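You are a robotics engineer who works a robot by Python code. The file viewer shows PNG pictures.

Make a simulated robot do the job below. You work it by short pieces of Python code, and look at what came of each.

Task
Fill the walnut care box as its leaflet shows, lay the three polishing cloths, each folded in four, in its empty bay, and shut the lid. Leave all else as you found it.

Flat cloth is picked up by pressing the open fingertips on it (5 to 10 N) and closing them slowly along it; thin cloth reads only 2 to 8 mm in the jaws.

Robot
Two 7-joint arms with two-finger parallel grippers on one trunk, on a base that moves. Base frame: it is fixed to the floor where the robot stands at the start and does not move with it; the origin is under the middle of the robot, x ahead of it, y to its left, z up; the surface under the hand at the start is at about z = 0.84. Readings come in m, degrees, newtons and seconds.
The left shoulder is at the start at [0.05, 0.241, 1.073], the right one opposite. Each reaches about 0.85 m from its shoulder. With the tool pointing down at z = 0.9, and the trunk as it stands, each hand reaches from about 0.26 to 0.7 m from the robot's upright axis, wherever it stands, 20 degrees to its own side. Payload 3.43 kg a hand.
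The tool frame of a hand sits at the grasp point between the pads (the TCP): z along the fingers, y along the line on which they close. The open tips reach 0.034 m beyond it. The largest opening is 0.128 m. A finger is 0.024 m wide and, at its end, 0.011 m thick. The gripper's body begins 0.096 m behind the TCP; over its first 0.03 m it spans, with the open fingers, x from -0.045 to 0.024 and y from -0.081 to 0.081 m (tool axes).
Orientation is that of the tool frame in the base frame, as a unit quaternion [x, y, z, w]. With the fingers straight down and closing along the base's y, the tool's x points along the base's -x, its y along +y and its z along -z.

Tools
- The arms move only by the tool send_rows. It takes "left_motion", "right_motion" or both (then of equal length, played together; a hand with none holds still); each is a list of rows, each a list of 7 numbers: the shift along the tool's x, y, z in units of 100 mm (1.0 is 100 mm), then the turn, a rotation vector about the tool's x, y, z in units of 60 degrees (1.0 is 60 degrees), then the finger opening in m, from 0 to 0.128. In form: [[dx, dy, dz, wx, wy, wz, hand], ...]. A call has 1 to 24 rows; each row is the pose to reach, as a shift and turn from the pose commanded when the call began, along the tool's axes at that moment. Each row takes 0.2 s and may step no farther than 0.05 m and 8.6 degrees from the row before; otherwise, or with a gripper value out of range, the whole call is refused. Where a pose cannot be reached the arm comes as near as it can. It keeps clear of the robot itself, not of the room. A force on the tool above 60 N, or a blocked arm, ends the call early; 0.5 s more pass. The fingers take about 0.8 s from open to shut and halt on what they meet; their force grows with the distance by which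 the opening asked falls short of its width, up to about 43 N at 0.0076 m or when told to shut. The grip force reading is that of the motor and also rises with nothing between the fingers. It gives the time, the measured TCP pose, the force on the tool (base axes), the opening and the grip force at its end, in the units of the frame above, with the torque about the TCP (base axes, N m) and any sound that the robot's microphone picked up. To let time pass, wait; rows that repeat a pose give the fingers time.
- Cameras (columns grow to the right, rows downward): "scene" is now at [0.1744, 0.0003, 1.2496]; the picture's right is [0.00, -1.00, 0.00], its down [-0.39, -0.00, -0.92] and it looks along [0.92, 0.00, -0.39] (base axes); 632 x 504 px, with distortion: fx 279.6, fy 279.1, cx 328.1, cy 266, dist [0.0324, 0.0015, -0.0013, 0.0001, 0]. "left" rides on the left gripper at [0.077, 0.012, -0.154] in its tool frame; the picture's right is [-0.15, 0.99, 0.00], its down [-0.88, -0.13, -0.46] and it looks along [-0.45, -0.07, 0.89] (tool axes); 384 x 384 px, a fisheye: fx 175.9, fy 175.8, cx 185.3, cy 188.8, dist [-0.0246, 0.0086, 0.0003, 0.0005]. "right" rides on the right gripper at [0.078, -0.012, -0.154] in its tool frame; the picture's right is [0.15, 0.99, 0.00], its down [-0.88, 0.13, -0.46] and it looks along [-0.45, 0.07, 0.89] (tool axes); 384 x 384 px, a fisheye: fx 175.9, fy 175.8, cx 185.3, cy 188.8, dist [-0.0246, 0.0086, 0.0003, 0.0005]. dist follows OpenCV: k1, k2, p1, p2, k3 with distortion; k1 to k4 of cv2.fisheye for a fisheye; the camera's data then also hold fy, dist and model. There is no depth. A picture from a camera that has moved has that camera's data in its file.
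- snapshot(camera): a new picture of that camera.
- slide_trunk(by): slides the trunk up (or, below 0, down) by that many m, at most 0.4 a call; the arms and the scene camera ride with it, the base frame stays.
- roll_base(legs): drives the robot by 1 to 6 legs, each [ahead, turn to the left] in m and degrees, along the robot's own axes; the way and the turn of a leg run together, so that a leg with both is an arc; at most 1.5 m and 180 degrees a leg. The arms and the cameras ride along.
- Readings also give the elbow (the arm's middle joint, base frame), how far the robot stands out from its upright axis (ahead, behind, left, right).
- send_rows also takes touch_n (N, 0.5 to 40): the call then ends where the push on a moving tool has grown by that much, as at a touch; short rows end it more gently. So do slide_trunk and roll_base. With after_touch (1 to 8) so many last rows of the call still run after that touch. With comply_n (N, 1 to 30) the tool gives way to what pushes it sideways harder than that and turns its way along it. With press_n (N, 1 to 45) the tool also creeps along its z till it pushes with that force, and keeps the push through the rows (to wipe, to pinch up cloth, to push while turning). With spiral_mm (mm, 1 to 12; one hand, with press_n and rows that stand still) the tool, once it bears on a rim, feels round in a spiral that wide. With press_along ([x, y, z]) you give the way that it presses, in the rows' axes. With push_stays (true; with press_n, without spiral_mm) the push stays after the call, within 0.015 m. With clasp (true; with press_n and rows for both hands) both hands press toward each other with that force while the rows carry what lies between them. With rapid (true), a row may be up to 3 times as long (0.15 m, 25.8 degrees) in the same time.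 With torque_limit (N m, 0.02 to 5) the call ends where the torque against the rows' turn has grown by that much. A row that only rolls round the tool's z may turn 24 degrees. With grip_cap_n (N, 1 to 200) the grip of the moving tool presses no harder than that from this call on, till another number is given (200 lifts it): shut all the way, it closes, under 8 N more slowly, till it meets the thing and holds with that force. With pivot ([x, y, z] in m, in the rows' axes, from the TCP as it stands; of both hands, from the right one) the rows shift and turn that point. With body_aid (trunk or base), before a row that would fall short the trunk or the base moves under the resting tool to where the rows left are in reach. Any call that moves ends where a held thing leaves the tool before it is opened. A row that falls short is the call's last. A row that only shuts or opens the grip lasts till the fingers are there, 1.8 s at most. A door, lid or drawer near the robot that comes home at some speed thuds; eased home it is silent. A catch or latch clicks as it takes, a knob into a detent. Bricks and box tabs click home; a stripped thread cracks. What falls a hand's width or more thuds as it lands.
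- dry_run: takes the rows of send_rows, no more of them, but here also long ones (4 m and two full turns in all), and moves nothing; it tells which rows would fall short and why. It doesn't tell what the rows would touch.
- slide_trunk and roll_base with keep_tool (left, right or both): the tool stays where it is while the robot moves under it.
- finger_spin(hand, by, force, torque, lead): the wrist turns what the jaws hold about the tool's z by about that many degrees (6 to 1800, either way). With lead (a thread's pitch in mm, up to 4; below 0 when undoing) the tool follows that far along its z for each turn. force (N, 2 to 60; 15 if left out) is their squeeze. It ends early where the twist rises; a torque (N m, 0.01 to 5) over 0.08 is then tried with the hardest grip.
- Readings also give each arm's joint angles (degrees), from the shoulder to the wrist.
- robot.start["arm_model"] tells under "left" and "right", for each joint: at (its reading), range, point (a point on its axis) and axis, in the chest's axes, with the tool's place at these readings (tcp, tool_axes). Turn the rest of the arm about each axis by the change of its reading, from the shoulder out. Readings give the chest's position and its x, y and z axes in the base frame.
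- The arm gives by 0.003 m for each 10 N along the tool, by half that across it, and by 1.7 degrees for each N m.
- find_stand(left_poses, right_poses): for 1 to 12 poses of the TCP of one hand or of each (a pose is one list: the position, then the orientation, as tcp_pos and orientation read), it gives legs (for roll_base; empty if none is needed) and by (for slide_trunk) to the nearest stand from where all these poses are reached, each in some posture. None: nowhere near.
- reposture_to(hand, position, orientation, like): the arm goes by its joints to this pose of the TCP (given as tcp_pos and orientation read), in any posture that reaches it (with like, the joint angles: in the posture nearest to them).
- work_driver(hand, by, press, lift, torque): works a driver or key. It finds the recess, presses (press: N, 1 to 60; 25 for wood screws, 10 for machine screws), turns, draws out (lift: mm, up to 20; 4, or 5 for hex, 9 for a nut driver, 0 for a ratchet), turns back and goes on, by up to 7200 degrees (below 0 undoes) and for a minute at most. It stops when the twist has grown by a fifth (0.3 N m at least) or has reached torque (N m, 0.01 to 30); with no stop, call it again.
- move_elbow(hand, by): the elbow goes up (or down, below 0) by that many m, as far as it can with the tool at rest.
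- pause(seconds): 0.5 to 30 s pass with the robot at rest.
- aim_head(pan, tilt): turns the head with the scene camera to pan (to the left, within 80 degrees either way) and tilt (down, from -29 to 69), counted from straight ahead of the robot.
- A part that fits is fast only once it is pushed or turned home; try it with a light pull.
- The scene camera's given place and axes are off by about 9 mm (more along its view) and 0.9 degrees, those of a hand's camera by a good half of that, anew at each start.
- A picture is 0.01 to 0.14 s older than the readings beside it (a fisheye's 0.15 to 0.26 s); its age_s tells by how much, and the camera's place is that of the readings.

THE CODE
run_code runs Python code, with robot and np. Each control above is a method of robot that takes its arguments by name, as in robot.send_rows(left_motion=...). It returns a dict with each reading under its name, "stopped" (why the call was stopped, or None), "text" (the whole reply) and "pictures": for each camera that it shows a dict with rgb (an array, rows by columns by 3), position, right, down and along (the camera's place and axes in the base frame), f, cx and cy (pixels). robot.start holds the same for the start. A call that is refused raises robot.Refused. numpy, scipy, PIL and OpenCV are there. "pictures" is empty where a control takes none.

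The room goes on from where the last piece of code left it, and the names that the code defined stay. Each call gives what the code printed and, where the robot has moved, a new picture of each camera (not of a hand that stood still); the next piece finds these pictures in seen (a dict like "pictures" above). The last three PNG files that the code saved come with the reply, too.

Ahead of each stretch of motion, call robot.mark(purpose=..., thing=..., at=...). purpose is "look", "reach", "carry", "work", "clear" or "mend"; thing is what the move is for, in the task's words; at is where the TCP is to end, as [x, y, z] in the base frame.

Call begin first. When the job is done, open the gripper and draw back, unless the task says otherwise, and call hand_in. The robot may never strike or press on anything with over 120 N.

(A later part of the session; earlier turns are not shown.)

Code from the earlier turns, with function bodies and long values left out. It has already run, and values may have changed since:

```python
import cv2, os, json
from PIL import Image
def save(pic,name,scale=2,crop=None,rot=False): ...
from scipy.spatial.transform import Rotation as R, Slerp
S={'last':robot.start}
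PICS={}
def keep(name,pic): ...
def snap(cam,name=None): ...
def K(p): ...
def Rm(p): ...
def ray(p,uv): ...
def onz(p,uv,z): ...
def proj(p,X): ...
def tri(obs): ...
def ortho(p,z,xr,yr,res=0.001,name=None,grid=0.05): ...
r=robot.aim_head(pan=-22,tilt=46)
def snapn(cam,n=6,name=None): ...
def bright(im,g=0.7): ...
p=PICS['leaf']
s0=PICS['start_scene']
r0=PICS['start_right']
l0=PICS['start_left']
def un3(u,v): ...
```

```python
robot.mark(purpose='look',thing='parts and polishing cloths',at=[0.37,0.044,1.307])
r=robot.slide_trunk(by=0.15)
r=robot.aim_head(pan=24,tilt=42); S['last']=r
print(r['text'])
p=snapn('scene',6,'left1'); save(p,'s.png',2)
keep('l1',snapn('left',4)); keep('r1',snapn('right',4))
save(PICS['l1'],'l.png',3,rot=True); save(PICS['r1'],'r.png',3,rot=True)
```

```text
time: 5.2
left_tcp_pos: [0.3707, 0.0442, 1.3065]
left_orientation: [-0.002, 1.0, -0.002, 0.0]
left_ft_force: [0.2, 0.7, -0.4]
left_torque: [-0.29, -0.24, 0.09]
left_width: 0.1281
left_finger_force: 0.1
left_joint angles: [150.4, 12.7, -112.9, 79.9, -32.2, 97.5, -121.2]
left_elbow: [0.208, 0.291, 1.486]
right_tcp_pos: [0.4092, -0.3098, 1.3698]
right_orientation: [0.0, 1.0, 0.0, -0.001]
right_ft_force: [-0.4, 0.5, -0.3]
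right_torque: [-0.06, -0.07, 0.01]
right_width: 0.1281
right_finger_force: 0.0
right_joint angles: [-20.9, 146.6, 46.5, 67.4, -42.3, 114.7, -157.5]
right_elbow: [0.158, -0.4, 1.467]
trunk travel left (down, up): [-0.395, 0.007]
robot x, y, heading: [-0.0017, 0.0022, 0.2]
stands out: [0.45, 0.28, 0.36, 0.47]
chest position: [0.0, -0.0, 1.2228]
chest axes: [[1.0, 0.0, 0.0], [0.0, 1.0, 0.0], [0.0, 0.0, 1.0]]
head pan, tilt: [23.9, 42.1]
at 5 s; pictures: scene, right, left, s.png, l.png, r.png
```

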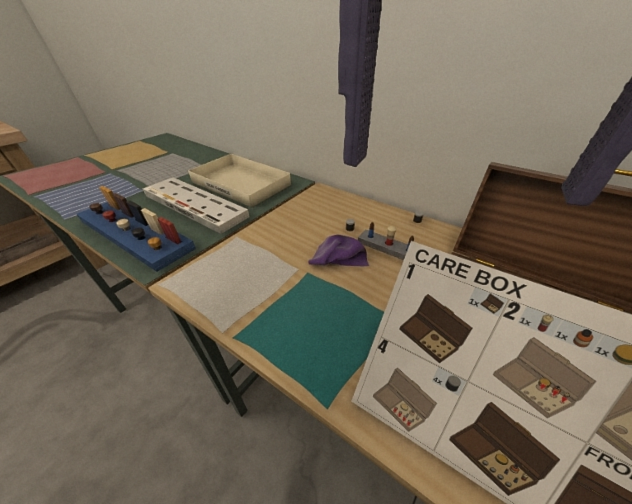

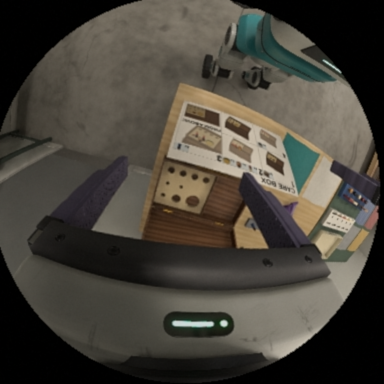

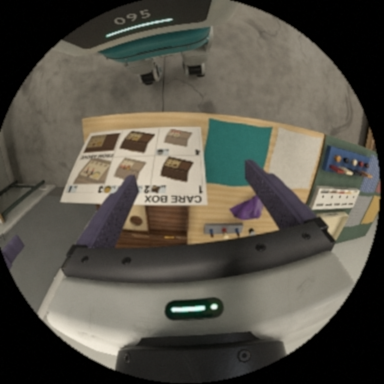

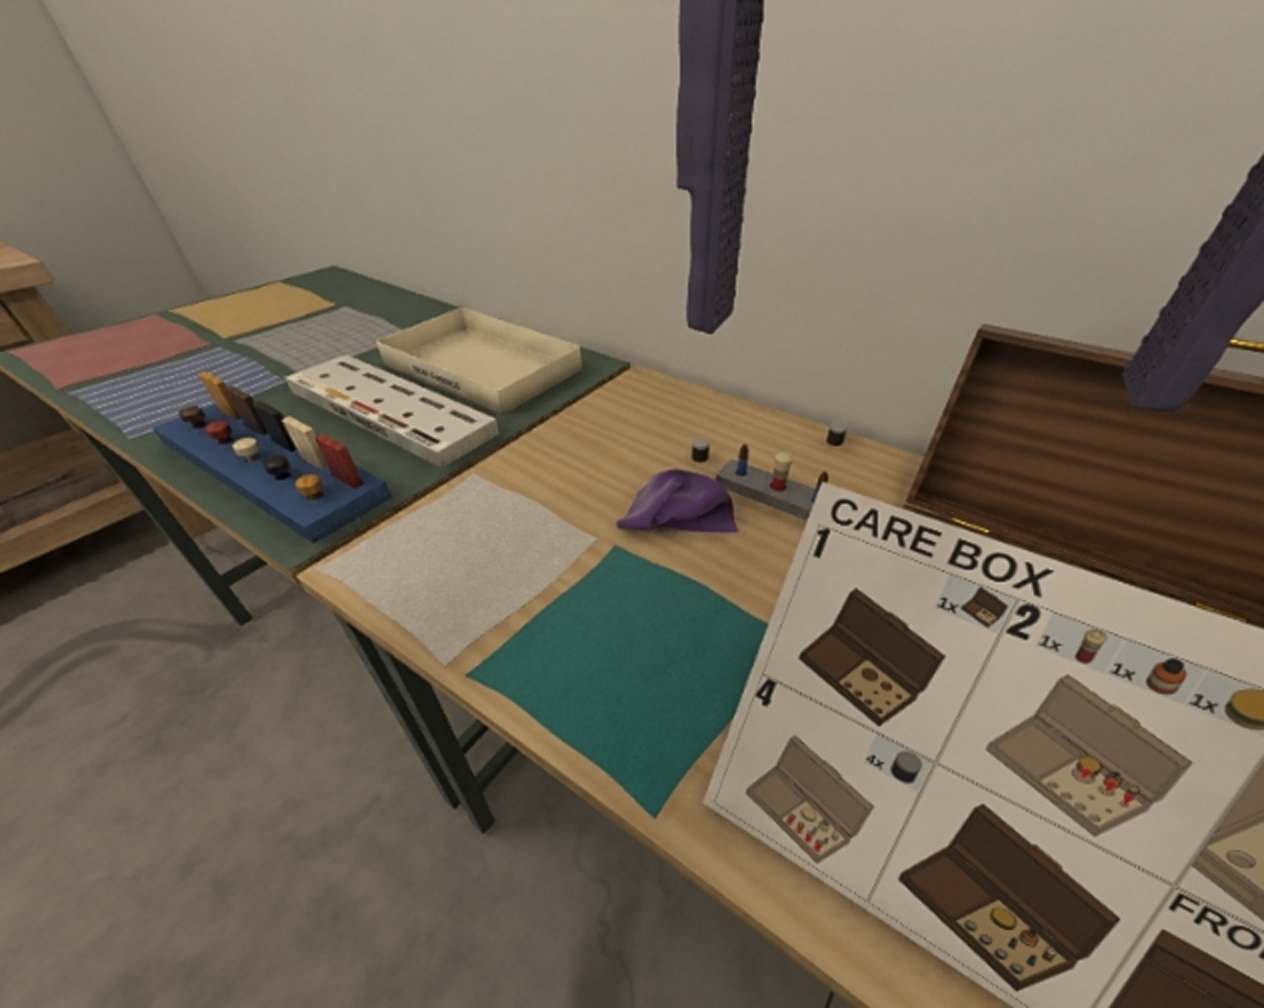

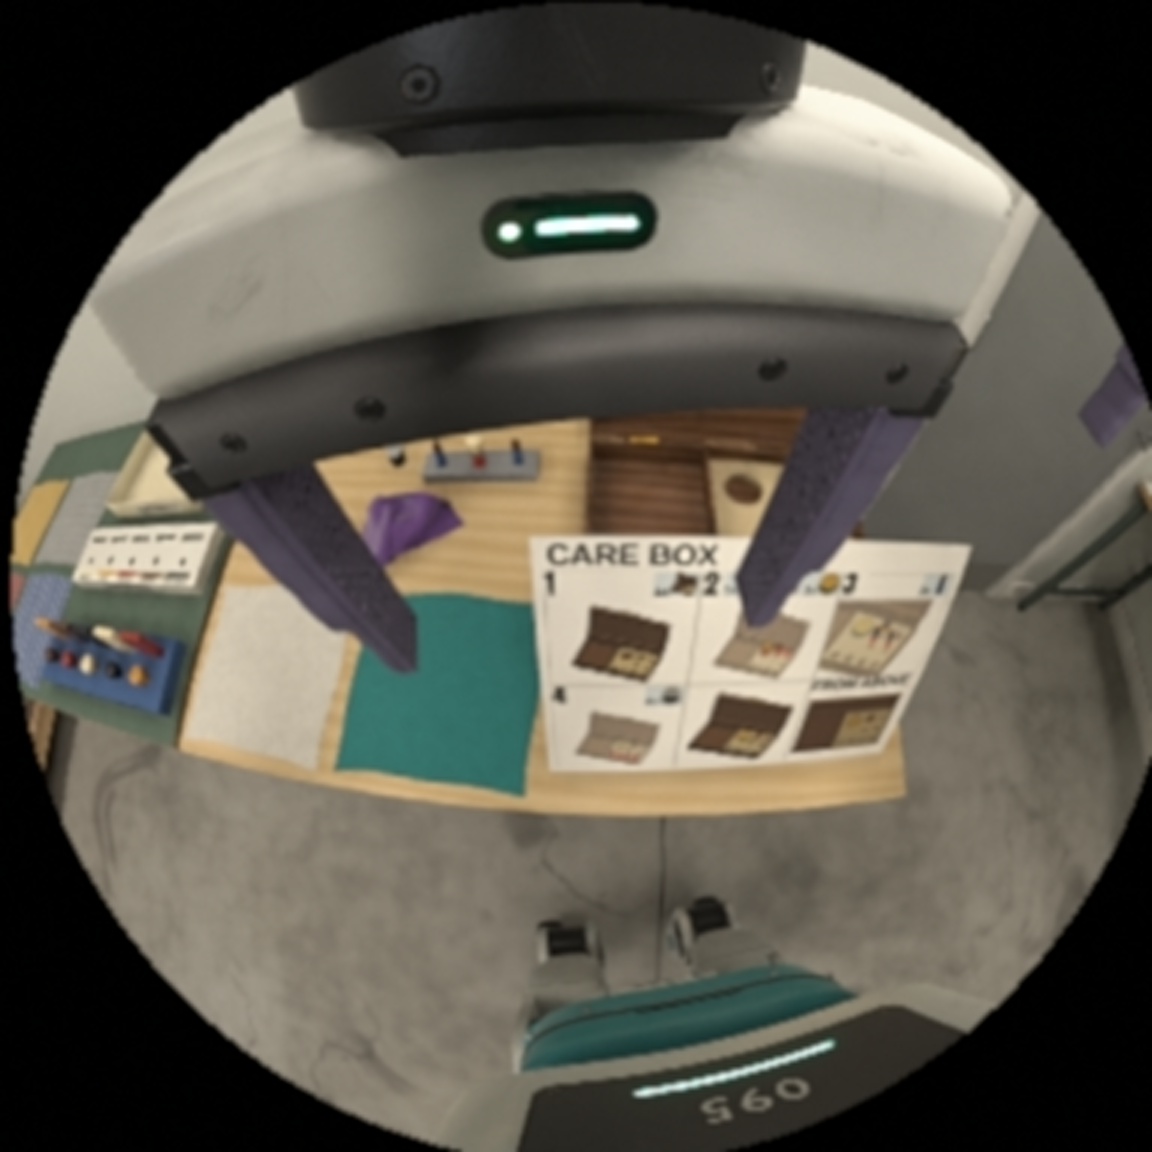

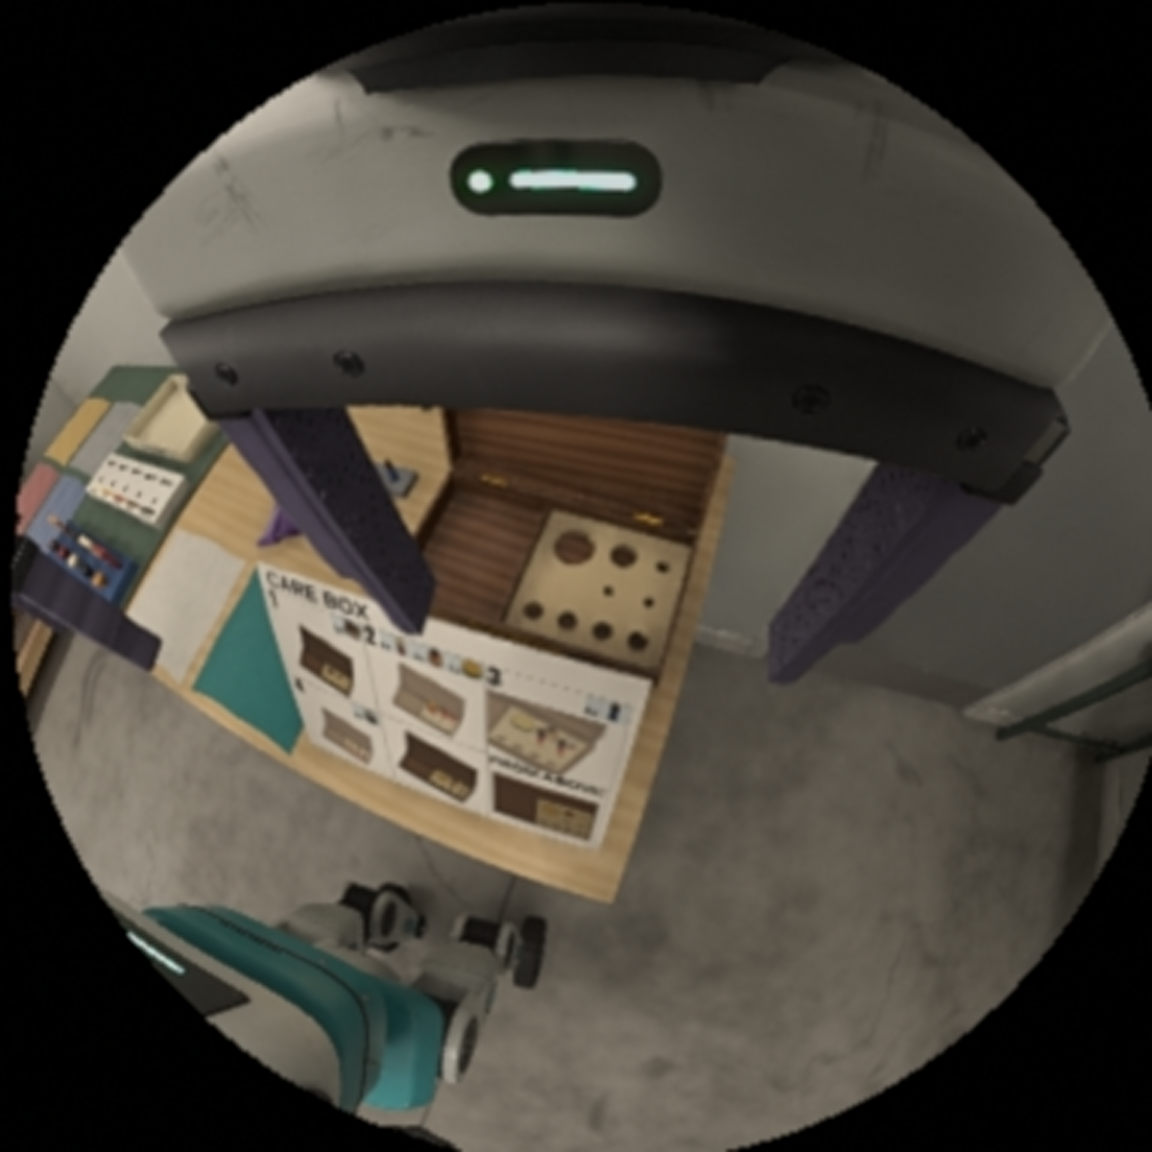

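```python
p=PICS['left1']
ortho(p,0.84,(0.25,1.25),(-0.2,0.8),0.001,'a.png',0.1)
save(bright(p['rgb']),'b.png',7,(290,180,480,290))
ortho(PICS['r1'],0.87,(0.25,1.15),(-0.5,0.4),0.001,'c.png',0.1)
```

```text
at 5 s; pictures: a.png, b.png, c.png
```

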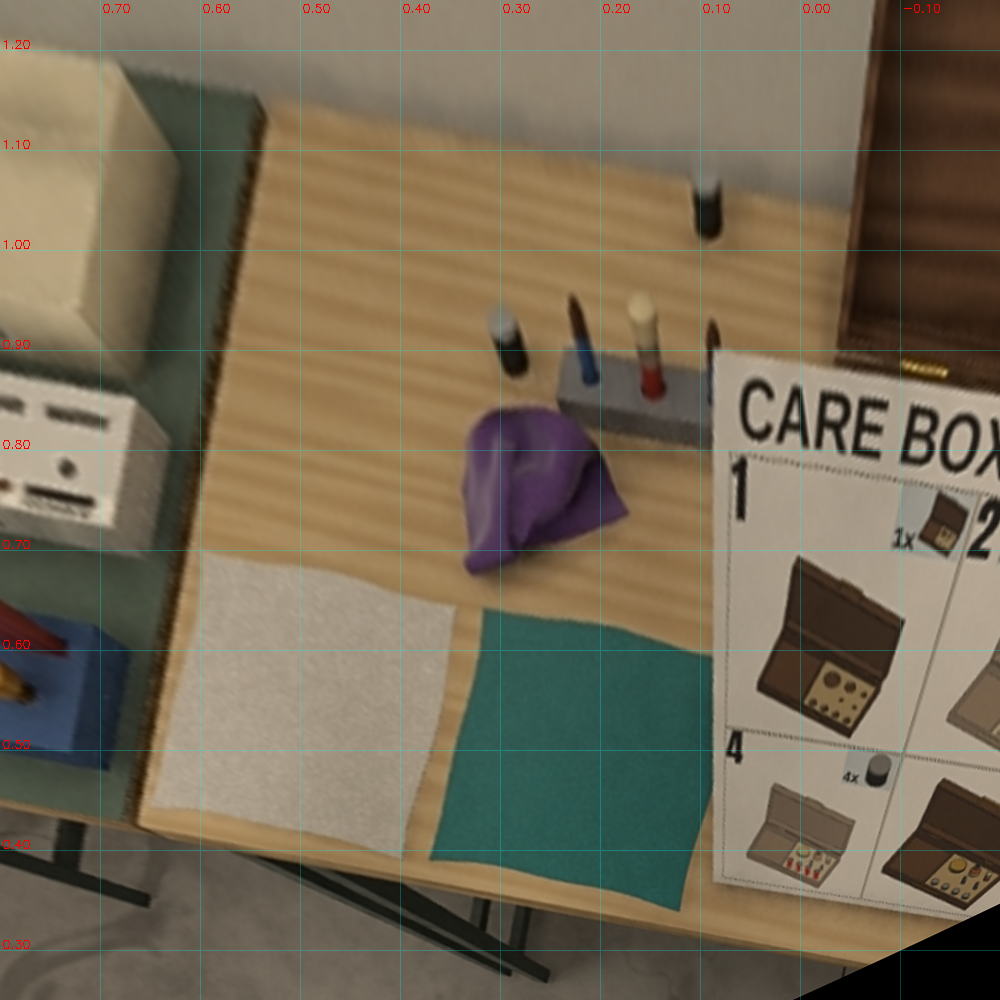

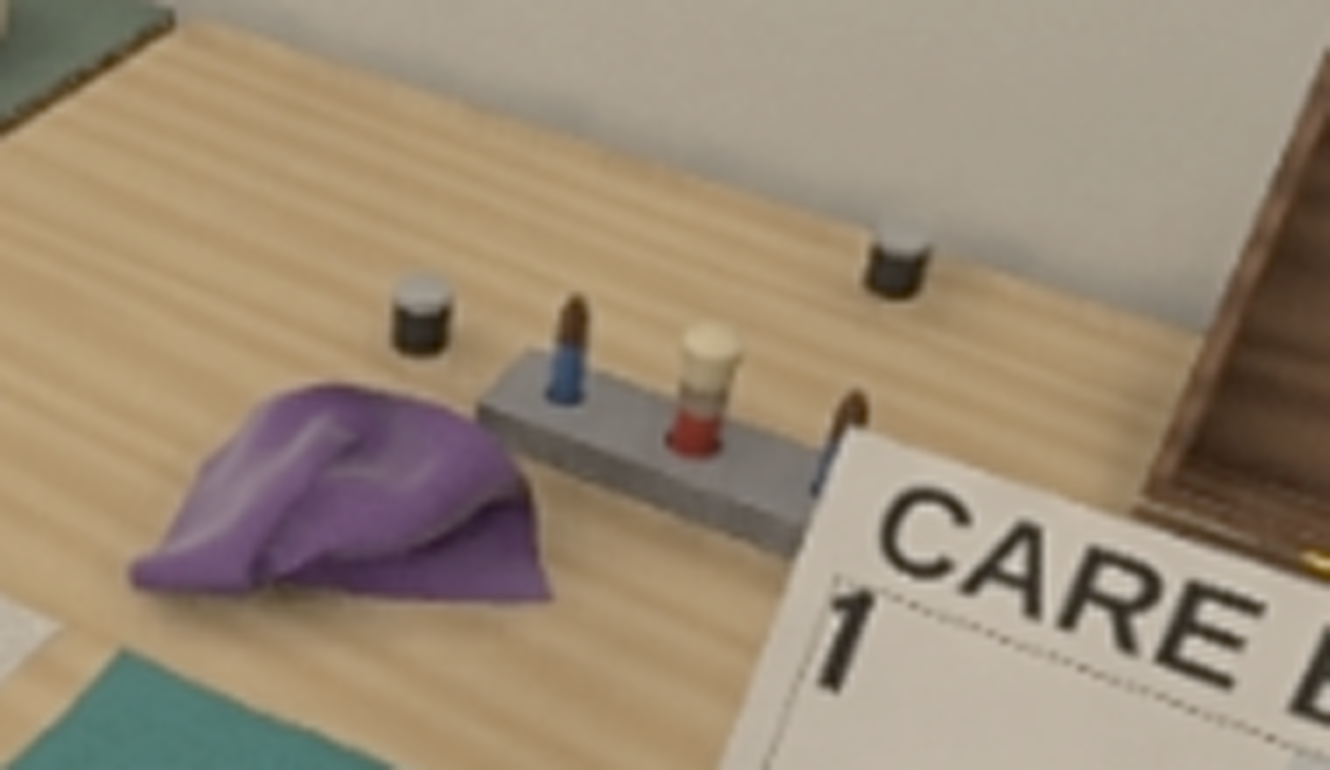

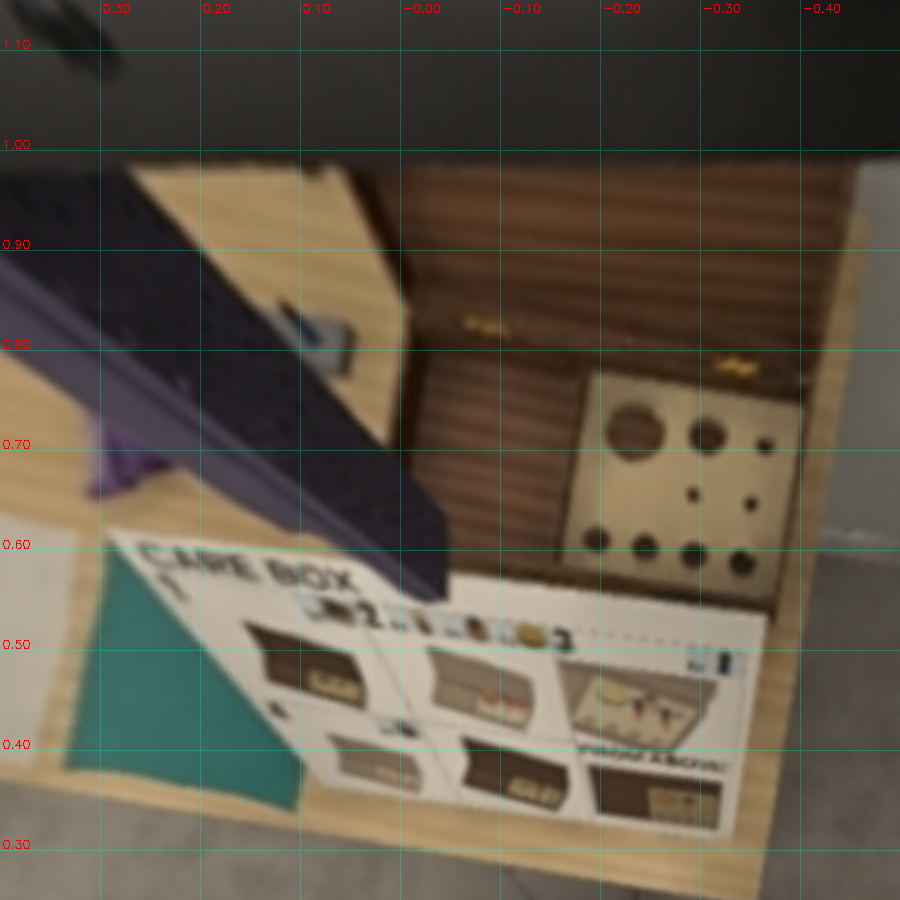

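```python
CMD={}
def sync(hand=None):
    r=S['last']
    for h in ([hand] if hand else ['left','right']):
        w=CMD[h][2] if h in CMD else r[h+'_width']
        CMD[h]=[np.array(r[h+'_tcp_pos'],float),R.from_quat(r[h+'_orientation']),min(w,0.128)]
sync()
DOWN=R.from_quat([0,1,0,0])
def ori(yaw=0,pitch=0,roll=0):
    # yaw about base z; pitch>0: fingertips lean forward (away along heading); roll>0: fingertips lean to the left
    return R.from_euler('z',yaw,degrees=True)*R.from_euler('y',-pitch,degrees=True)*R.from_euler('x',roll,degrees=True)*DOWN
def torow(c,pos,rot,w):
    d=c[1].inv().apply(np.array(pos)-c[0])/0.1; rv=(c[1].inv()*rot).as_rotvec(degrees=True)/60
    return [float(x) for x in (*d,*rv,w)]
def interp(c,wps,step=0.04,astep=7.5,n=None,rnd=0.0):
    # wps: list of (pos,rot,w); returns a list of poses along the path, corners rounded
    P=[np.array(c[0],float)];Q=[c[1]];W=[c[2]]
    for wp in wps:
        P.append(np.array(wp[0],float) if wp[0] is not None else P[-1]);Q.append(wp[1] if len(wp)>1 and wp[1] is not None else Q[-1]);W.append(wp[2] if len(wp)>2 and wp[2] is not None else W[-1])
    L=[max(np.linalg.norm(P[i+1]-P[i])/step,np.degrees((Q[i].inv()*Q[i+1]).magnitude())/astep,1e-3) for i in range(len(P)-1)]
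    T=np.r_[0,np.cumsum(L)]; N=n or max(1,int(np.ceil(T[-1]-1e-6)))
    sl=Slerp(T,R.concatenate(Q)); P=np.array(P); out=[]
    f=lambda t:np.array([np.interp(t,T,P[:,k]) for k in range(3)])
    for i in range(1,N+1):
        t=min(T[-1]*i/N,T[-1]); h=min(rnd,t,T[-1]-t)
        pos=np.mean([f(t+s*h) for s in np.linspace(-1,1,9)],0)
        out.append((pos,sl(t),float(np.interp(t,T,W))))
    return out
def brief(r,hands=('left','right')):
    print('t',r.get('time'),'stopped',r.get('stopped'))
    for h in hands:
        print(h,r[h+'_tcp_pos'],r[h+'_orientation'],'F',r[h+'_ft_force'],'T',r[h+'_torque'],'w',r[h+'_width'],'g',r[h+'_finger_force'],'q',r[h+'_joint angles'],'elb',r[h+'_elbow'])
    std=('time','left_','right_','trunk travel','robot x','stands out','chest','head pan')
    for l in r['text'].split('\n'):
        if not l.startswith(std): print('  >',l)
def send(poses,quiet=False,**kw):
    # poses: dict hand->list of poses
    n=len(next(iter(poses.values()))); i=0
    while i<n:
        m=n-i if n-i<=24 else int(np.ceil((n-i)/np.ceil((n-i)/24)))
        a={h+'_motion':[torow(CMD[h],*p) for p in ps[i:i+m]] for h,ps in poses.items()}
        r=robot.send_rows(**a,**kw); S['last']=r
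        for h,ps in poses.items():
            CMD[h]=[np.array(ps[i+m-1][0],float),ps[i+m-1][1],ps[i+m-1][2]]
            e=np.linalg.norm(np.array(r[h+'_tcp_pos'])-CMD[h][0])
            if r['stopped'] or e>0.004 or any(k in kw for k in('press_n','comply_n')): sync(h)
        i+=m
        if r['stopped']: break
    if not quiet: brief(r,list(poses))
    return r
def go(hand,wps,step=0.04,astep=7.5,n=None,rnd=0.0,quiet=False,**kw):
    return send({hand:interp(CMD[hand],wps,step,astep,n,rnd)},quiet=quiet,**kw)
def dry(hand,wps):
    c=CMD[hand]; rows=[]; q=c[1]
    for wp in wps:
        q=wp[1] if len(wp)>1 and wp[1] is not None else q
        rows.append(torow(c,wp[0],q,c[2]))
    r=robot.dry_run(**{hand+'_motion':rows}); print(r['text']); return r
r=dry('left',[([0.62,0.22,1.2],ori(-30,15))]); print(r.keys())
r=dry('left',[([0.70,0.2,1.15],ori(-60,15))])
r=robot.find_stand(left_poses=[[0.85,0.145,0.9,*ori(-30).as_quat()],[0.7056,-0.3646,0.93,*ori(-30).as_quat()]]); print(r)
r=robot.find_stand(left_poses=[[1.022,0.093,0.87,*ori(-30).as_quat()]]); print(r)
```

```text
left hand would fall short: row 1 (row 1: joint 7 at its end (1 is at the shoulder); short by 0.029 m and 3.0 degrees; another posture of the arm reaches the last pose; with body_aid the robot looks for a place from which the rows are in reach)
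dict_keys(['stopped', 'text', 'left hand would fall short', 'pictures'])
left hand would fall short: row 1 (row 1: joint 7 at its end (1 is at the shoulder); short by 0.158 m and 25.0 degrees; no clear posture reaches the last pose from here; it does with the base 0.1 m ahead and 0.0 to the left; it does with the tool turned by [14.0, -25.0, 8.0] degrees about the base axes; with body_aid the robot looks for a place from which the rows are in reach)
{'stopped': None, 'text': 'legs: [[0.075, 0.0], [0.0, -90.0]]\nby: -0.1', 'legs': [[0.075, 0.0], [0.0, -90.0]], 'by': -0.1, 'pictures': {}}
{'stopped': None, 'text': 'legs: None\nby: None', 'legs': None, 'by': None, 'pictures': {}}
at 5 s; pictures: scene
```

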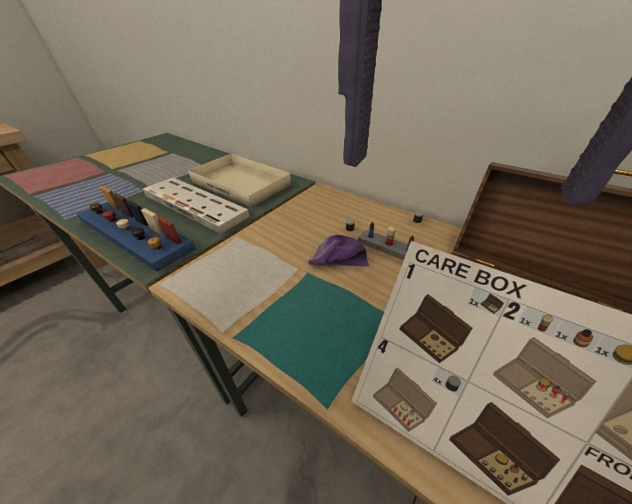

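```python
from scipy.optimize import least_squares
AM=robot.start['arm_model']
def rotm(a,t):
    x,y,z=a; c,s=np.cos(t),np.sin(t); C=1-c
    return np.array([[c+x*x*C,x*y*C-z*s,x*z*C+y*s],[y*x*C+z*s,c+y*y*C,y*z*C-x*s],[z*x*C-y*s,z*y*C+x*s,c+z*z*C]])
ARM={h:dict(at=np.array(AM[h]['at']),pt=np.array(AM[h]['point']),ax=np.array([np.array(a)/np.linalg.norm(a) for a in AM[h]['axis']]),rg=np.array(AM[h]['range']),tcp=np.array(AM[h]['tcp']),TA=R.from_matrix(np.array(AM[h]['tool_axes']).T).as_matrix()) for h in('left','right')}
def fk(h,q):
    A=ARM[h]; Rr=np.eye(3); t=np.zeros(3); pts=[];axs=[]
    for i in range(7):
        pts.append(Rr@A['pt'][i]+t); axs.append(Rr@A['ax'][i])
        Ri=rotm(A['ax'][i],np.radians(q[i]-A['at'][i])); t=t+Rr@(A['pt'][i]-Ri@A['pt'][i]); Rr=Rr@Ri
    return Rr@A['tcp']+t,Rr@A['TA'],np.array(pts),np.array(axs)
def chest(r=None):
    r=r or S['last']; return np.array(r['chest position'],float),R.from_matrix(np.array(r['chest axes']).T).as_matrix()
def mkchest(x,y,hd,z): return np.array([x,y,z]),R.from_euler('z',hd,degrees=True).as_matrix()
def ik(h,pos,rot,q0,ch=None,it=60,margin=2):
    cp,cR=ch or chest(); p=cR.T@(np.array(pos)-cp); Rt=cR.T@rot.as_matrix(); q=np.array(q0,float); rg=ARM[h]['rg']
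    for k in range(it):
        t,Rr,pts,axs=fk(h,q); e=np.r_[p-t,0.3*R.from_matrix(Rt@Rr.T).as_rotvec()]
        if np.linalg.norm(e)<1e-4: break
        J=np.r_[np.cross(axs,t-pts).T,0.3*axs.T]
        for _ in range(3):
            dq=np.degrees(J.T@np.linalg.solve(J@J.T+1e-4*np.eye(6),e))
            bl=((q<=rg[:,0]+margin+1e-6)&(dq<0))|((q>=rg[:,1]-margin-1e-6)&(dq>0))
            if not bl.any(): break
            J[:,bl]=0
        dq*=min(1,15/(np.abs(dq).max()+1e-9)); q=np.clip(q+dq,rg[:,0]+margin,rg[:,1]-margin)
    return q,np.linalg.norm(e),(pts@cR.T+cp)
rng=np.random.default_rng(0)
def iks(h,pos,rot,ch=None,n=30):
    out=[];rg=ARM[h]['rg']
    for i in range(n):
        q,e,pts=ik(h,pos,rot,rng.uniform(rg[:,0],rg[:,1]),ch)
        if e<1e-3: out.append((q,pts))
    return out
for pos,rot in [([0.62,0.22,1.2],ori(-30,15)),([0.62,0.22,1.2],ori(0,15)),([0.62,0.22,1.2],ori(30,15)),([0.55,0.3,0.9],ori(0))]:
    print(pos); 
    q,e,pts=ik('left',pos,rot,S['last']['left_joint angles']); print(' near',q.round(0),e.round(4),pts[3])
    for q,pts in sorted(iks('left',pos,rot,n=14),key=lambda a:-a[1][3][2]): print('   ',q.round(0),pts[3].round(2))
```

```text
[0.62, 0.22, 1.2]
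 near [ 111.   34.  -88.   67.  -82.   93. -170.] 0.0376 [0.3124 0.394  1.2878]
    [ 134.  -16.  144.   56. -133.  -79.  -50.] [0.28 0.17 1.42]
    [ 132.  -18.  139.   56. -128.  -81.  -51.] [0.28 0.16 1.41]
    [ 133.   20. -140.   56.  143.  -75.  -12.] [0.28 0.33 1.41]
    [111.  29. -89.  56. 100. -95.  -0.] [0.31 0.37 1.32]
[0.62, 0.22, 1.2]
 near [ 128.   22. -125.   60.  -58.   81. -152.] 0.0 [0.2869 0.344  1.3954]
    [136. -20. 145.  60.  42.  74. 162.] [0.27 0.14 1.42]
    [135. -21. 144.  60.  42.  74. 162.] [0.27 0.14 1.42]
    [ 118.   27. -102.   60.  103.  -91.   32.] [0.31 0.36 1.35]
    [  95.   22.  -55.   60.   65. -112.   30.] [0.34 0.34 1.26]
[0.62, 0.22, 1.2]
 near [ 130.   15. -133.   55.  -55.   83. -124.] 0.0 [0.291  0.3069 1.4074]
    [ 130.   15. -134.   55.  -54.   83. -124.] [0.29 0.31 1.41]
    [ 127.   18. -124.   55.  117.  -86.   59.] [0.3  0.32 1.39]
    [ 101.   20.  -66.   55.   68. -111.   60.] [0.34 0.33 1.29]
[0.55, 0.3, 0.9]
 near [ 106.   34. -137.   74.  -63.   59. -153.] 0.0 [0.3082 0.4033 1.282 ]
    [ 102.   37. -128.   74.  109.  -64.   29.] [0.3  0.42 1.26]
    [ 102.   37. -128.   74.  -71.   64. -151.] [0.3  0.42 1.26]
    [ 101.   38. -126.   74.  108.  -65.   30.] [0.3  0.42 1.26]
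    [  96.   40. -117.   74.  -79.   69. -149.] [0.3  0.43 1.24]
    [ 82.  43. -93.  74.  87. -80.  32.] [0.29 0.44 1.19]
    [ 55. -20.  45.  74. 131. 106. 145.] [0.3  0.15 1.07]
    [ 55. -20.  44.  74. 133. 107. 146.] [0.3  0.15 1.06]
    [  50.   29.  -32.   74.   45. -108.   19.] [0.27 0.38 1.06]
    [  47.   24.  -23.   74.   35. -112.   14.] [0.27 0.36 1.04]
at 5 s; pictures: none, as the robot has not moved
```

```python
l1=PICS['l1'];r1=PICS['r1'];s1=PICS['left1']
print('knee L hi',tri([(l1,un3(566,935)),(r1,un3(358,897))]))
print('knee R hi',tri([(l1,un3(708,912)),(r1,un3(475,930))]))
print('knee L lo',tri([(l0,un3(558,912)),(r0,un3(345,868))]))
print('knee R lo',tri([(l0,un3(712,888)),(r0,un3(478,900))]))
print('wheel R',onz(r1,[un3(535,918),un3(525,988)],0.08))
print('hinge L',tri([(l1,un3(645,440)),(r1,un3(496,481)),(s1,(486,262.5))]))
print('hinge R',tri([(r0,un3(657,449)),(r1,un3(649,519)),(s1,(610,305))]))
print('lid TL',tri([(s0,(342,208.5)),(s1,(491,162.5))]))
print('leaf TL',tri([(s0,(277.5,263)),(s1,(410.5,241.5)),(l1,un3(529,537)),(r1,un3(258,565))]))
print('leaf TR',tri([(l1,un3(970,546)),(r1,un3(651,680)),(r0,un3(675,603))]))
print('leaf BL',tri([(s1,(352,401.5)),(l1,un3(550,771)),(r1,un3(305,738))]))
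print('leaf BR',tri([(l1,un3(884,756)),(r1,un3(598,848)),(PICS['leaf'],(469,313))]))
print('teal corner',tri([(s1,(328,407)),(l1,un3(525,794)),(r1,un3(292,753))]))
print('table corner',tri([(l1,un3(906,795)),(r1,un3(612,901)),(PICS['leaf'],(515.5,348))]))
print('table corner L',tri([(l1,un3(180,748)),(s1,(149,287)),(l0,un3(111,720))]))
print('brush top',tri([(s0,(272,287)),(s1,(391.3,229)),(l1,un3(474,441))]))
print('pad1 top',tri([(s0,(227.5,292)),(s1,(350.3,222)),(l1,un3(396,452))]))
print('tin hole',tri([(l1,un3(743,489)),(r1,un3(574,547)),(r0,un3(570,485))]))
print('leg foot',onz(PICS['leaf'],[(387,453),(570,271)],0.0), onz(s1,[(243,414),(122,310)],0.0))
save(bright(r1['rgb']),'a.png',6,(150,0,340,130),rot=True)
save(bright(r0['rgb']),'b.png',6,(150,0,340,130),rot=True)
```

```text
knee L hi (array([0.0919, 0.1306, 0.4658]), [0.0097, 0.0097])
knee R hi (array([ 0.0963, -0.1275,  0.4838]), [0.0077, 0.0077])
knee L lo (array([0.1564, 0.1318, 0.4009]), [0.0048, 0.0048])
knee R lo (array([ 0.1576, -0.1323,  0.3762]), [0.0023, 0.0023])
wheel R [[ 0.0647 -0.2052  0.08  ]
 [-0.1481 -0.2097  0.08  ]]
hinge L (array([ 0.801 , -0.1009,  0.8975]), [0.0078, 0.0003, 0.0078])
hinge R (array([ 0.7545, -0.3371,  0.9063]), [0.0038, 0.0031, 0.0062])
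lid TL (array([ 0.8873, -0.0376,  1.1061]), [0.0053, 0.0053])
leaf TL (array([0.516 , 0.068 , 1.1088]), [0.001, 0.0065, 0.0077, 0.0038])
leaf TR (array([ 0.466 , -0.3502,  1.0982]), [0.0006, 0.0013, 0.0008])
leaf BL (array([0.3667, 0.0899, 0.8592]), [0.0084, 0.0052, 0.0035])
leaf BR (array([ 0.3077, -0.3308,  0.841 ]), [0.003, 0.004, 0.0033])
teal corner (array([0.3448, 0.1248, 0.8353]), [0.0031, 0.0051, 0.0036])
table corner (array([ 0.2414, -0.3592,  0.8288]), [0.0032, 0.0016, 0.0047])
table corner L (array([0.4247, 0.6491, 0.845 ]), [0.0014, 0.0036, 0.0027])
brush top (array([0.8207, 0.1464, 0.9158]), [0.0025, 0.0067, 0.0049])
pad1 top (array([0.8585, 0.2791, 0.8807]), [0.0025, 0.0053, 0.0035])
tin hole (array([ 0.7278, -0.2329,  0.8535]), [0.0001, 0.0002, 0.0003])
leg foot [[ 0.2835 -0.3164  0.    ]
 [ 0.6769 -1.7542  0.    ]] [[0.4579 0.5967 0.    ]
 [0.659  1.6393 0.    ]]
at 5 s; pictures: a.png, b.png
```

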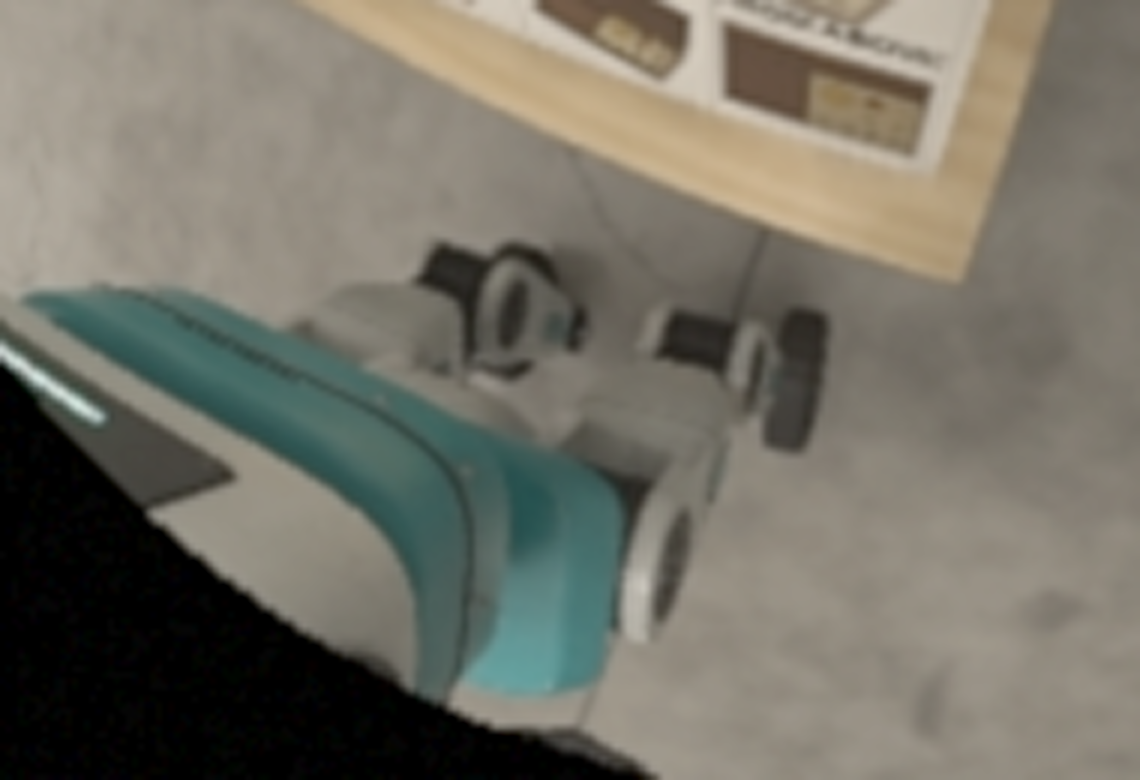

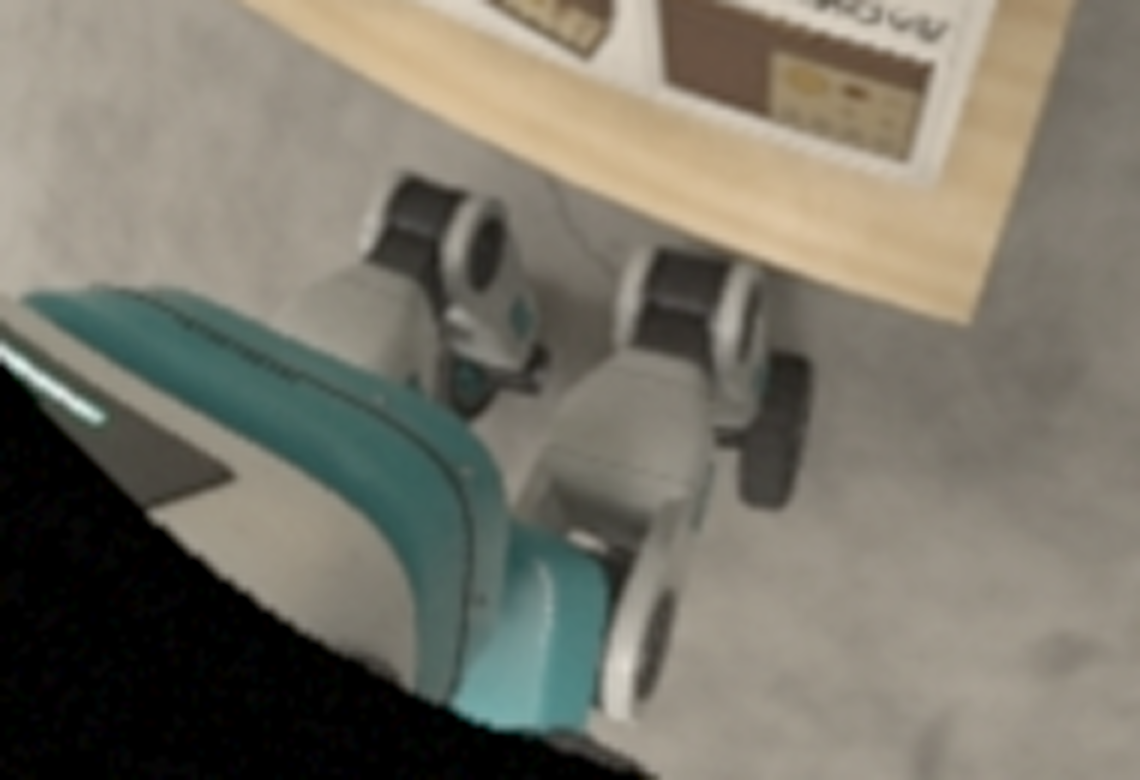

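```python
ch=mkchest(0.06,0.002,-62,1.2228)
q=np.array(S['last']['left_joint angles'])
def follow(h,q,pose0,wps,ch):
    c=[np.array(pose0[0]),pose0[1],0.1]
    for wp in wps:
        for pos,rot,w in interp(c,[wp]): q,e,pts=ik(h,pos,rot,q,ch)
        c=[np.array(wp[0]),wp[1],0.1]
        print(np.array(wp[0]),'q',q.round(0),'e',round(e,4),'elb',pts[3].round(3))
    return q
t,Rr,_,_=fk('left',q); p0=(ch[1]@t+ch[0],R.from_matrix(ch[1]@Rr)); print(p0[0])
follow('left',q,p0,[([0.62,0.1,1.25],ori(-30,10)),([0.82,0.146,1.05],ori(-10)),([0.82,0.146,0.915],ori(-10)),([0.7,0.0,1.05],ori(-10)),([0.7056,-0.3646,1.0],ori(-10)),([0.7056,-0.3646,0.915],ori(-10)),([0.59,-0.34,0.90],ori(-10)),([0.7,0,1.0],ori(-10)),([0.87,0.28,0.88],ori(-10,8)),([1.02,0.093,0.875],ori(0,35))],ch)
```

```text
[ 0.2733 -0.3047  1.3061]
[0.62 0.1  1.25] q [ 168.   78. -137.   94.  -81.  113. -137.] e 0.1954 elb [0.576 0.185 1.296]
[0.82  0.146 1.05 ] q [ 143.  103. -112.   66. -113.  113. -167.] e 0.0 elb [0.555 0.237 1.177]
[0.82  0.146 0.915] q [ 143.  110. -131.   66. -108.   93. -166.] e 0.0 elb [0.538 0.25  1.143]
[0.7  0.   1.05] q [ 144.  104. -122.  102.  -97.  113. -128.] e 0.0 elb [0.554 0.236 1.171]
[ 0.7056 -0.3646  1.    ] q [ 101.   28. -127.   32.  -58.   83. -130.] e 0.0 elb [ 0.543 -0.113  1.264]
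[ 0.7056 -0.3646  0.915 ] q [  91.   26. -126.   28.  -57.   75. -131.] e 0.0001 elb [ 0.539 -0.123  1.217]
[ 0.59 -0.34  0.9 ] q [ 104.   36. -134.   74.  -66.   61. -101.] e 0.0001 elb [ 0.566 -0.074  1.274]
[0.7 0.  1. ] q [ 147.  108. -130.  103. -102.  108. -129.] e 0.0 elb [0.545 0.241 1.147]
[0.87 0.28 0.88] q [  91.  107. -117.   61.  -83.   58. -170.] e 0.0526 elb [0.52  0.284 1.188]
[1.02  0.093 0.875] q [  43.   66.  -30.   19. -116.   44. -170.] e 0.0001 elb [0.592 0.11  1.136]
at 5 s; pictures: none, as the robot has not moved
```

```python
robot.mark(purpose='reach',thing='parts for the care box',at=[0.273,-0.305,1.306])
r=robot.roll_base(legs=[[0.06,0],[0,-62]]); S['last']=r; sync(); print(r['text'])
keep('s2',snapn('scene',4)); keep('l2',snapn('left',4)); keep('r2',snapn('right',4))
save(PICS['s2'],'s.png',2)
```

```text
time: 9.1
left_tcp_pos: [0.269, -0.3103, 1.3065]
left_orientation: [0.521, 0.854, -0.001, -0.001]
left_ft_force: [0.4, 1.5, -0.4]
left_torque: [-0.36, 0.14, 0.05]
left_width: 0.1281
left_finger_force: 0.1
left_joint angles: [150.4, 12.7, -112.8, 79.9, -32.2, 97.6, -121.2]
left_elbow: [0.415, -0.053, 1.485]
right_tcp_pos: [-0.0291, -0.5054, 1.3699]
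right_orientation: [0.522, 0.853, 0.0, 0.0]
right_ft_force: [0.1, 1.9, -0.6]
right_torque: [-0.38, 0.05, 0.01]
right_width: 0.1281
right_finger_force: 0.1
right_joint angles: [-20.9, 146.6, 46.4, 67.4, -42.3, 114.7, -157.5]
right_elbow: [-0.223, -0.322, 1.467]
trunk travel left (down, up): [-0.394, 0.007]
robot x, y, heading: [0.0614, -0.0023, -62.9]
stands out: [0.45, 0.28, 0.36, 0.47]
chest position: [0.0609, -0.0001, 1.2228]
chest axes: [[0.4544, -0.8908, -0.0001], [0.8908, 0.4544, -0.0002], [0.0002, 0.0, 1.0]]
head pan, tilt: [23.9, 42.1]
at 9 s; pictures: scene, right, left, s.png
```

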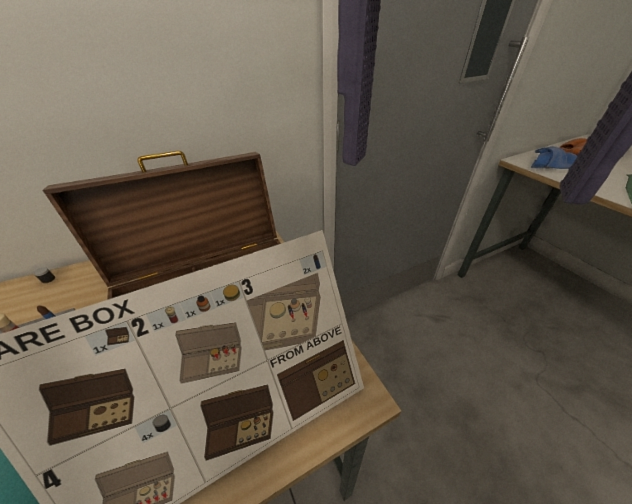

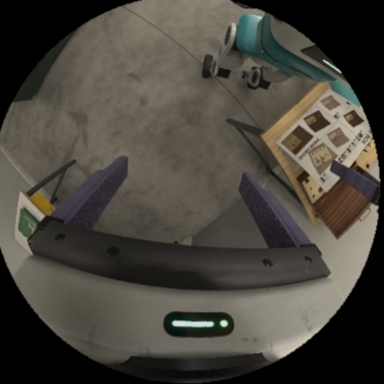

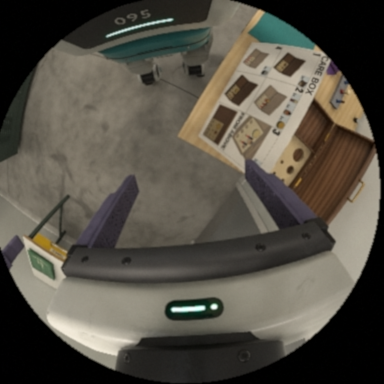

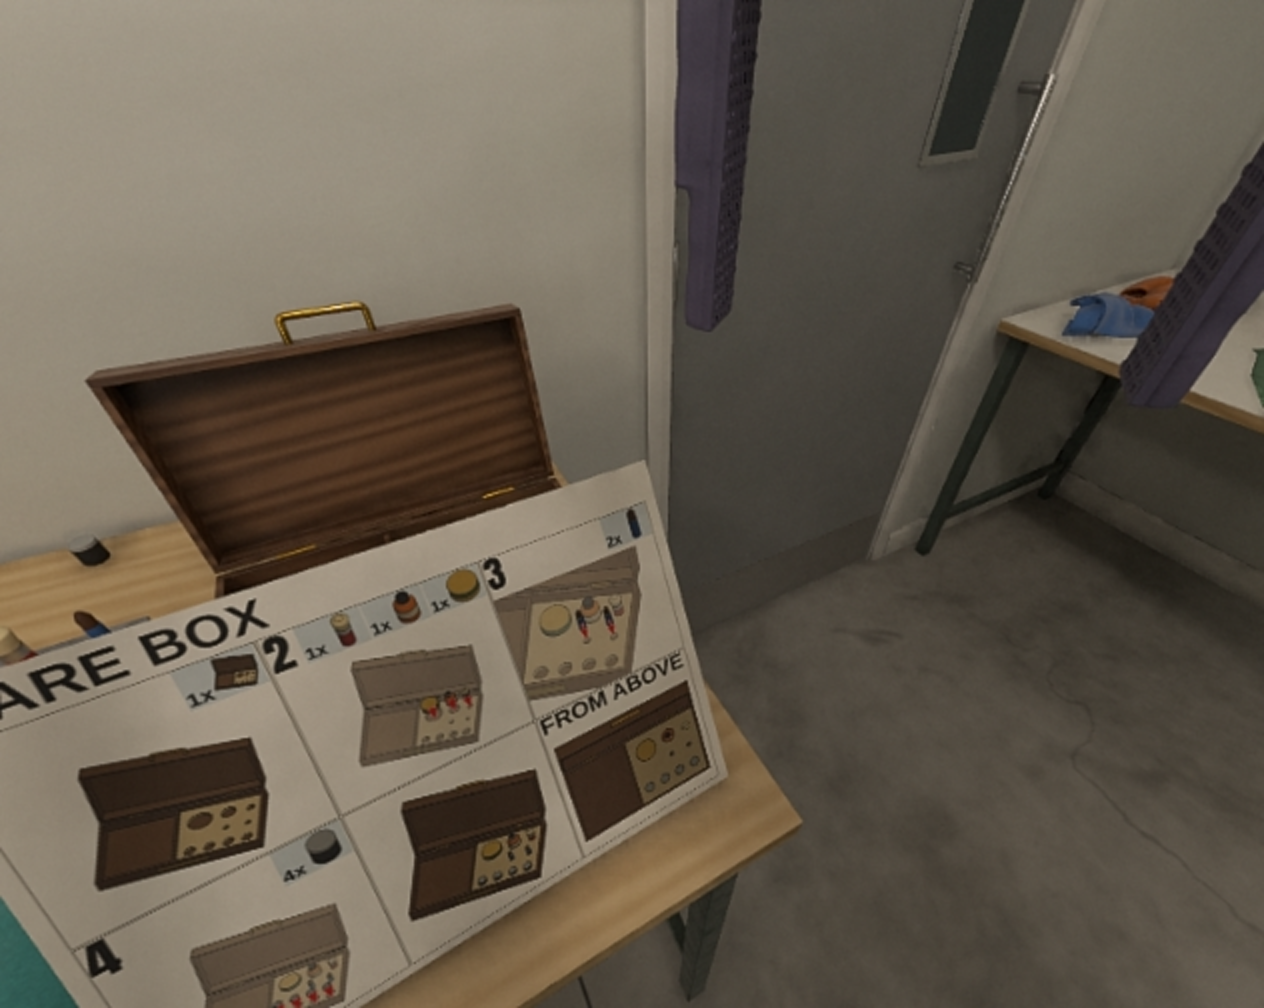

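```python
r=dry('left',[([0.62,-0.25,1.24],ori(-10)),([0.78,-0.02,1.2],ori(50)),([0.80,0.16,1.10],ori(130))])
ch=chest(); follow('left',np.array(S['last']['left_joint angles']),CMD['left'][:2],[([0.62,-0.25,1.24],ori(-10)),([0.76,-0.02,1.2],ori(50)),([0.80,0.16,1.10],ori(130))],ch)
```

```text
left hand would fall short: row 3 (row 3: joint 1, 3, 6 at its end (1 is at the shoulder); short by 0.191 m and 258.0 degrees; another posture of the arm reaches the last pose; with body_aid the robot looks for a place from which the rows are in reach)
[ 0.62 -0.25  1.24] q [ 149.   42. -141.   72.  -51.   99. -113.] e 0.0 elb [0.538 0.033 1.418]
[ 0.76 -0.02  1.2 ] q [ 165.   75. -145.   69.  -82.  113.  -80.] e 0.02 elb [0.58  0.164 1.309]
[0.8  0.16 1.1 ] q [ 168.   88. -141.   40. -110.  113.  -39.] e 0.0554 elb [0.583 0.188 1.242]
at 9 s; pictures: scene
```

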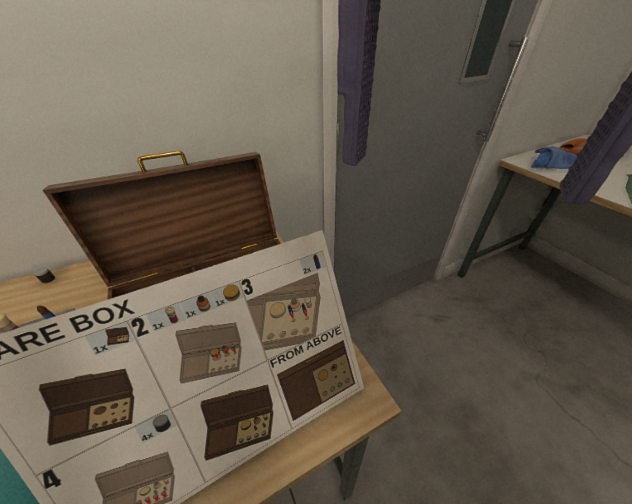

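```python
def ol(yaw,lean=0,ld=0):
    # tool down with given yaw, then fingertips leaned by 'lean' degrees toward compass direction ld (base frame)
    ax=np.array([np.sin(np.radians(ld)),-np.cos(np.radians(ld)),0])
    return R.from_rotvec(ax*np.radians(lean))*ori(yaw)
print(ol(0,20,0).apply([0,0,1]),ol(0,20,90).apply([0,0,1]))
W=[([0.62,-0.25,1.22],ol(-10)),([0.70,-0.12,1.12],ol(20,8,-20)),([0.76,0.08,1.07],ol(90,12,0)),([0.88,0.17,1.05],ol(165,12,10))]
r=dry('left',W)
q=follow('left',np.array(S['last']['left_joint angles']),CMD['left'][:2],W,ch)
```

```text
[ 0.342   0.     -0.9397] [ 0.      0.342  -0.9397]
left hand would fall short: row 4 (row 4: joint 7 at its end (1 is at the shoulder); short by 0.091 m and 170.0 degrees; another posture of the arm reaches the last pose; with body_aid the robot looks for a place from which the rows are in reach)
[ 0.62 -0.25  1.22] q [ 148.   44. -142.   75.  -52.   96. -112.] e 0.0 elb [0.543 0.037 1.413]
[ 0.7  -0.12  1.12] q [ 161.   80. -145.   98.  -85.   99.  -84.] e 0.0 elb [0.585 0.17  1.278]
[0.76 0.08 1.07] q [ 134.  113. -101.  101. -112.  113.  -45.] e 0.0 elb [0.527 0.262 1.149]
[0.88 0.17 1.05] q [ 139.  103. -107.   61. -121.  101.    1.] e 0.0 elb [0.557 0.231 1.179]
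at 9 s; pictures: scene
```

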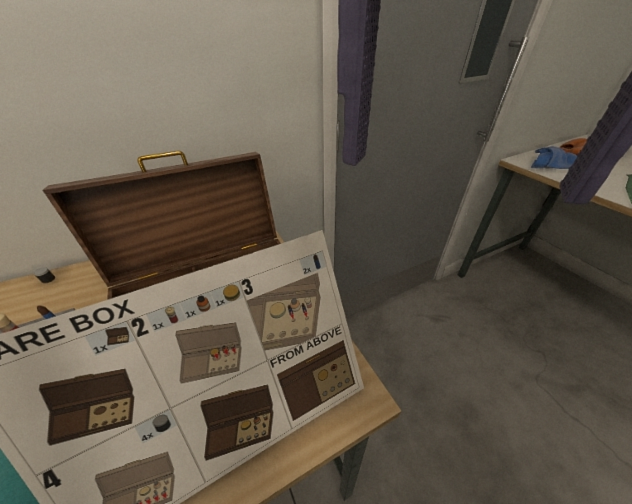

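```python
robot.mark(purpose='look',thing='care box and its parts',at=[0.65,-0.22,1.17])
r=go('left',[([0.53,-0.26,1.24],ol(-27),0.09),([0.65,-0.22,1.17],ol(-8),0.07)],rnd=1.5)
keep('l3',snapn('left',4)); keep('s3',snapn('scene',3))
save(bright(PICS['l3']['rgb']),'l.png',3,rot=True)
```

```text
t 11.8 stopped None
left [0.6498, -0.2208, 1.1695] [0.069, 0.998, -0.001, -0.001] F [0.4, -1.2, -1.1] T [-0.03, 0.01, 0.05] w 0.0699 g 0.0 q [138.7, 57.7, -127.4, 81.2, -67.1, 99.4, -107.8] elb [0.582, 0.067, 1.348]
  > left joints allow a turn about the tool's z of: [60.0, -280.0]
at 12 s; pictures: scene, left, l.png
```

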